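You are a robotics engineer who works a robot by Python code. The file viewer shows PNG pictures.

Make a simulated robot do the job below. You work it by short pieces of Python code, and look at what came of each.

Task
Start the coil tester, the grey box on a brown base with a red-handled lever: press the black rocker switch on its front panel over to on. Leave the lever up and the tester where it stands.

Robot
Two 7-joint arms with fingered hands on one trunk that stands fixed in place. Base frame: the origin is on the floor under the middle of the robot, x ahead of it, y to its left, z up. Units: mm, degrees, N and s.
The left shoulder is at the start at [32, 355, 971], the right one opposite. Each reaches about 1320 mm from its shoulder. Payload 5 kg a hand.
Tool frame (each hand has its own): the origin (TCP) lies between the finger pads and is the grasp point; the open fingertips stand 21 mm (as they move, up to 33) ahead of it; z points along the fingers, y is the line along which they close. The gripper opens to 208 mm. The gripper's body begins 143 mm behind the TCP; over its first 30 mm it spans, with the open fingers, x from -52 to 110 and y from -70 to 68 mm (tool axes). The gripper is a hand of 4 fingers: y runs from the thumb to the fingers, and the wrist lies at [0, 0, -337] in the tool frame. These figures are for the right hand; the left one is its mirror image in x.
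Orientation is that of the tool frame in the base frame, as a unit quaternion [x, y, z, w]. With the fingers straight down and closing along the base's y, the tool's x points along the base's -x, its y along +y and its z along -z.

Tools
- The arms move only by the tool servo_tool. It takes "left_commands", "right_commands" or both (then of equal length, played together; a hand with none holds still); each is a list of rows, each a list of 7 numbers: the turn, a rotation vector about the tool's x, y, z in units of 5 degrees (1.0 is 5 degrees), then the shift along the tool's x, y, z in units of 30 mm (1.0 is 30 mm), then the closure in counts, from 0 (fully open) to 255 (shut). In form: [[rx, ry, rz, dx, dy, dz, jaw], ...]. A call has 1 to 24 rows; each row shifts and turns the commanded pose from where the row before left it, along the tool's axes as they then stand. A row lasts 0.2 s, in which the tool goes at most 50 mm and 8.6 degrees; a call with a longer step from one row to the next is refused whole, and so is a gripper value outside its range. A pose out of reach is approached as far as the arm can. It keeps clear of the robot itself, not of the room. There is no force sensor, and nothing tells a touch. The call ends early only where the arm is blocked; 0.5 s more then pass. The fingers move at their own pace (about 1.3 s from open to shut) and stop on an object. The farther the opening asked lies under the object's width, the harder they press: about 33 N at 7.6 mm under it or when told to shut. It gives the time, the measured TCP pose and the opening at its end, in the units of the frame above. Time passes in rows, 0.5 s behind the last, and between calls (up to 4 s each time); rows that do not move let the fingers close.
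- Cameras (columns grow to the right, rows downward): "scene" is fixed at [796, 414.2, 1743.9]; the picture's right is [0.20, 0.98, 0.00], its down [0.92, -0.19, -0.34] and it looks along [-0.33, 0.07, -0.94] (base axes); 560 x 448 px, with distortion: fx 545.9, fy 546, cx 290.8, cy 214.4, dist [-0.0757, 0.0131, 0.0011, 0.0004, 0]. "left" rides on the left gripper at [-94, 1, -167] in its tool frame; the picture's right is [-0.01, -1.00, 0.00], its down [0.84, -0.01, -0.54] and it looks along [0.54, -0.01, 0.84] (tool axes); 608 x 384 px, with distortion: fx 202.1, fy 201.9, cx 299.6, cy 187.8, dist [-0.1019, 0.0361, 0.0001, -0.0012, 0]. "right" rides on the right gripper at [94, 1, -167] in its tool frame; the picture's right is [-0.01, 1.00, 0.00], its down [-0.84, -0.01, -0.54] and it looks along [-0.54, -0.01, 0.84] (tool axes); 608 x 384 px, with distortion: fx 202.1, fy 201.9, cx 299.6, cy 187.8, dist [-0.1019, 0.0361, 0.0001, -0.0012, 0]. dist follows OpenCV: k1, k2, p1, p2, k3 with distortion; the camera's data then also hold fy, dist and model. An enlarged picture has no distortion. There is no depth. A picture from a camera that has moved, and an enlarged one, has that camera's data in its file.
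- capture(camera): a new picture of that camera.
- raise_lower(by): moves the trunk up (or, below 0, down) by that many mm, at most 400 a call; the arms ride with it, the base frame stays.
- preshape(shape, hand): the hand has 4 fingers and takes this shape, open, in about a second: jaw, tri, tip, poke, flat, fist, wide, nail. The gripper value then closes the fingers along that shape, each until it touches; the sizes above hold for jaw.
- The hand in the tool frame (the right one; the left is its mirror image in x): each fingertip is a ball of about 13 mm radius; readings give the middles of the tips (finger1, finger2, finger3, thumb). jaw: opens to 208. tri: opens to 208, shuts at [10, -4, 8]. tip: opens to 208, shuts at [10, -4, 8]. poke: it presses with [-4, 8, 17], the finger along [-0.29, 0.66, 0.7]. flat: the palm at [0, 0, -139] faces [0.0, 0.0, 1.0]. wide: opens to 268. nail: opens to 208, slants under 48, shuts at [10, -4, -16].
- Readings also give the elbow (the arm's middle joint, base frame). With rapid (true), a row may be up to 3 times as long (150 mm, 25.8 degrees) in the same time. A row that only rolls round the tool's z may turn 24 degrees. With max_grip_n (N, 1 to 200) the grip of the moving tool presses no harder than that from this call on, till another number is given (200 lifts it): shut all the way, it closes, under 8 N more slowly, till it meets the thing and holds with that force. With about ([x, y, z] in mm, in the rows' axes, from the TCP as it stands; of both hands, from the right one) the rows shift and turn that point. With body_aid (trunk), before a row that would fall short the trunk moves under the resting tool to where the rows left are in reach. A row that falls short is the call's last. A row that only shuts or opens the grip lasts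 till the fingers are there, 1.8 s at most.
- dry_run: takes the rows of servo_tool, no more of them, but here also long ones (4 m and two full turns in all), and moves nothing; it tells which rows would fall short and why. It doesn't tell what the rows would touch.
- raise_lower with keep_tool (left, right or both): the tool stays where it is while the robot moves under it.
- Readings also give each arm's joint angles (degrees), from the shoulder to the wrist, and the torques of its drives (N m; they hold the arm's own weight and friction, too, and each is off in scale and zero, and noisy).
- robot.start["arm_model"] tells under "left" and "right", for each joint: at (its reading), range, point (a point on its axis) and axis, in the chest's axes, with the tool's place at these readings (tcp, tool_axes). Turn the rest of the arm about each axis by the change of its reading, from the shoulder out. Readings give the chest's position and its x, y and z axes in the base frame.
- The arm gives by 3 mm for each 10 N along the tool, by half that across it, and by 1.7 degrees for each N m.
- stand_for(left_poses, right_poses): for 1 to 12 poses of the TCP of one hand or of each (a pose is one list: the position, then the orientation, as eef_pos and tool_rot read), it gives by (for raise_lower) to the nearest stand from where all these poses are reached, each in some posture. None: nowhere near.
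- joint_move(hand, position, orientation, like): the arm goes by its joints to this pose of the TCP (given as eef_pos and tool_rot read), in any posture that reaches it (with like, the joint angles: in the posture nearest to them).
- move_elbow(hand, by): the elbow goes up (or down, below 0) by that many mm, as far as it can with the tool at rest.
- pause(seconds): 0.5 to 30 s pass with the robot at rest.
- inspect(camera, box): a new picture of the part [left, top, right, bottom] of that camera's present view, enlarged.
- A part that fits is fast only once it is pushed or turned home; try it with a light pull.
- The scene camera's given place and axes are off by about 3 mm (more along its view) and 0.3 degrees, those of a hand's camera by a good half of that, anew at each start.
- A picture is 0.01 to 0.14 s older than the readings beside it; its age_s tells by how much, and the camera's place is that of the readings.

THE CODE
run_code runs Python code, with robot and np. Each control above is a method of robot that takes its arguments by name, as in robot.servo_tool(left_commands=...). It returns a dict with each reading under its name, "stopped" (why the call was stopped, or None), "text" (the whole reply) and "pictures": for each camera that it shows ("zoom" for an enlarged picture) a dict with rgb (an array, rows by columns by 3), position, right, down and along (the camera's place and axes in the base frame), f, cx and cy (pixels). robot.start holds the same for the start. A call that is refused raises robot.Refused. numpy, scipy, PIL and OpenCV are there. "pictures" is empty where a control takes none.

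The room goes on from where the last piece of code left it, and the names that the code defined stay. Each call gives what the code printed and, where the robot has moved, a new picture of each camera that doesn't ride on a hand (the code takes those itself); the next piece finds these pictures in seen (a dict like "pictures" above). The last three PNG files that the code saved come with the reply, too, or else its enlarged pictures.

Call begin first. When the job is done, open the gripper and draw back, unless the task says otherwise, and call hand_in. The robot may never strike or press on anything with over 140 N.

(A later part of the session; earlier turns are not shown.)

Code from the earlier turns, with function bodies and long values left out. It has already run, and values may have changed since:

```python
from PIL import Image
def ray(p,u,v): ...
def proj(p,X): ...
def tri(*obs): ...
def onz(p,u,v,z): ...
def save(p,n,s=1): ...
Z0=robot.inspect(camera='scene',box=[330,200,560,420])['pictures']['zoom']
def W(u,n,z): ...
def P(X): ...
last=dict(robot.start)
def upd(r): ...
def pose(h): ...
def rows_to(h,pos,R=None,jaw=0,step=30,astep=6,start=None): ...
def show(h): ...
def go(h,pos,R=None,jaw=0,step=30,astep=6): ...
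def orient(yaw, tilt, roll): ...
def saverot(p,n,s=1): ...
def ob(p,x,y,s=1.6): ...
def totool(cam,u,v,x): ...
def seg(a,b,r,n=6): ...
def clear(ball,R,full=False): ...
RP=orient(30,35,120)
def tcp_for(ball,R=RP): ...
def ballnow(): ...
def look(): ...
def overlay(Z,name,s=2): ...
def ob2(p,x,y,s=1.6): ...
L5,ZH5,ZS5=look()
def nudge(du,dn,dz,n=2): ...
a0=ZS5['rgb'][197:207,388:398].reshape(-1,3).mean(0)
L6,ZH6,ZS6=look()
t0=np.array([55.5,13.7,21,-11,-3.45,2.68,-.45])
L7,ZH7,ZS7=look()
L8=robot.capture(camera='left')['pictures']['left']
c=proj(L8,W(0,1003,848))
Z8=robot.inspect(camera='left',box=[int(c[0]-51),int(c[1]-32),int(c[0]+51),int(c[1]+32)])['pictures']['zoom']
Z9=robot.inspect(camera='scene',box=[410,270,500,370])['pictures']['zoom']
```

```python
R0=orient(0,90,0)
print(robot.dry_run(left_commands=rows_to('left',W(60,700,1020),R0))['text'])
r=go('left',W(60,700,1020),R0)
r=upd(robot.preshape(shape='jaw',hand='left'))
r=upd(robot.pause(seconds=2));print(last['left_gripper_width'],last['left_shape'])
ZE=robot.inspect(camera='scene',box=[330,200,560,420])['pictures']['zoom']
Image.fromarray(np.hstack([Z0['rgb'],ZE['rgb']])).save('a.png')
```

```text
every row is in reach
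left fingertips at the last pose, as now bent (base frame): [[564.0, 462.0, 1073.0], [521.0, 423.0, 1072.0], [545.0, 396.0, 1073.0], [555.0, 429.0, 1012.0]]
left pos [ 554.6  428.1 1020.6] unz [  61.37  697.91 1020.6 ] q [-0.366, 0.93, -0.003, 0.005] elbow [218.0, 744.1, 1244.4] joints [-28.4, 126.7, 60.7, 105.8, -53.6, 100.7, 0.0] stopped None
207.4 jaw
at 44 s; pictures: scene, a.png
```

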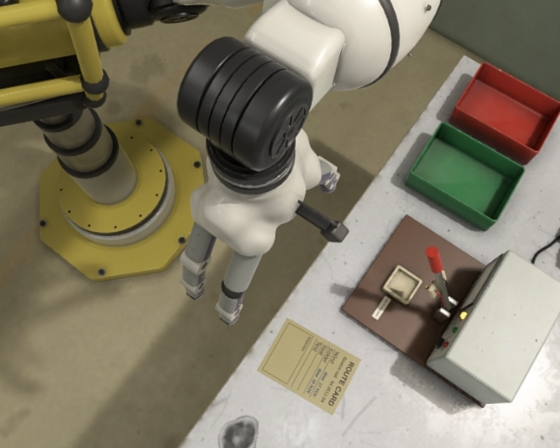

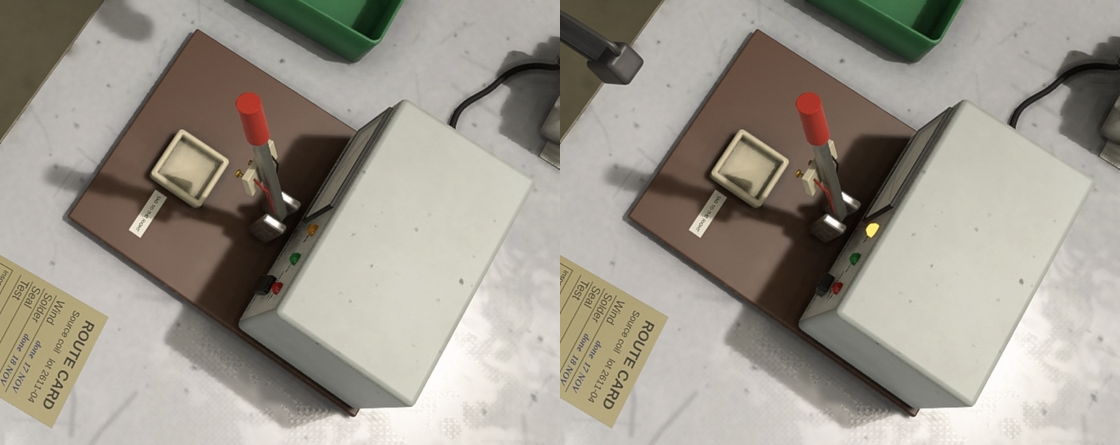

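Request:
hand_in()

```text
Handed in.
```

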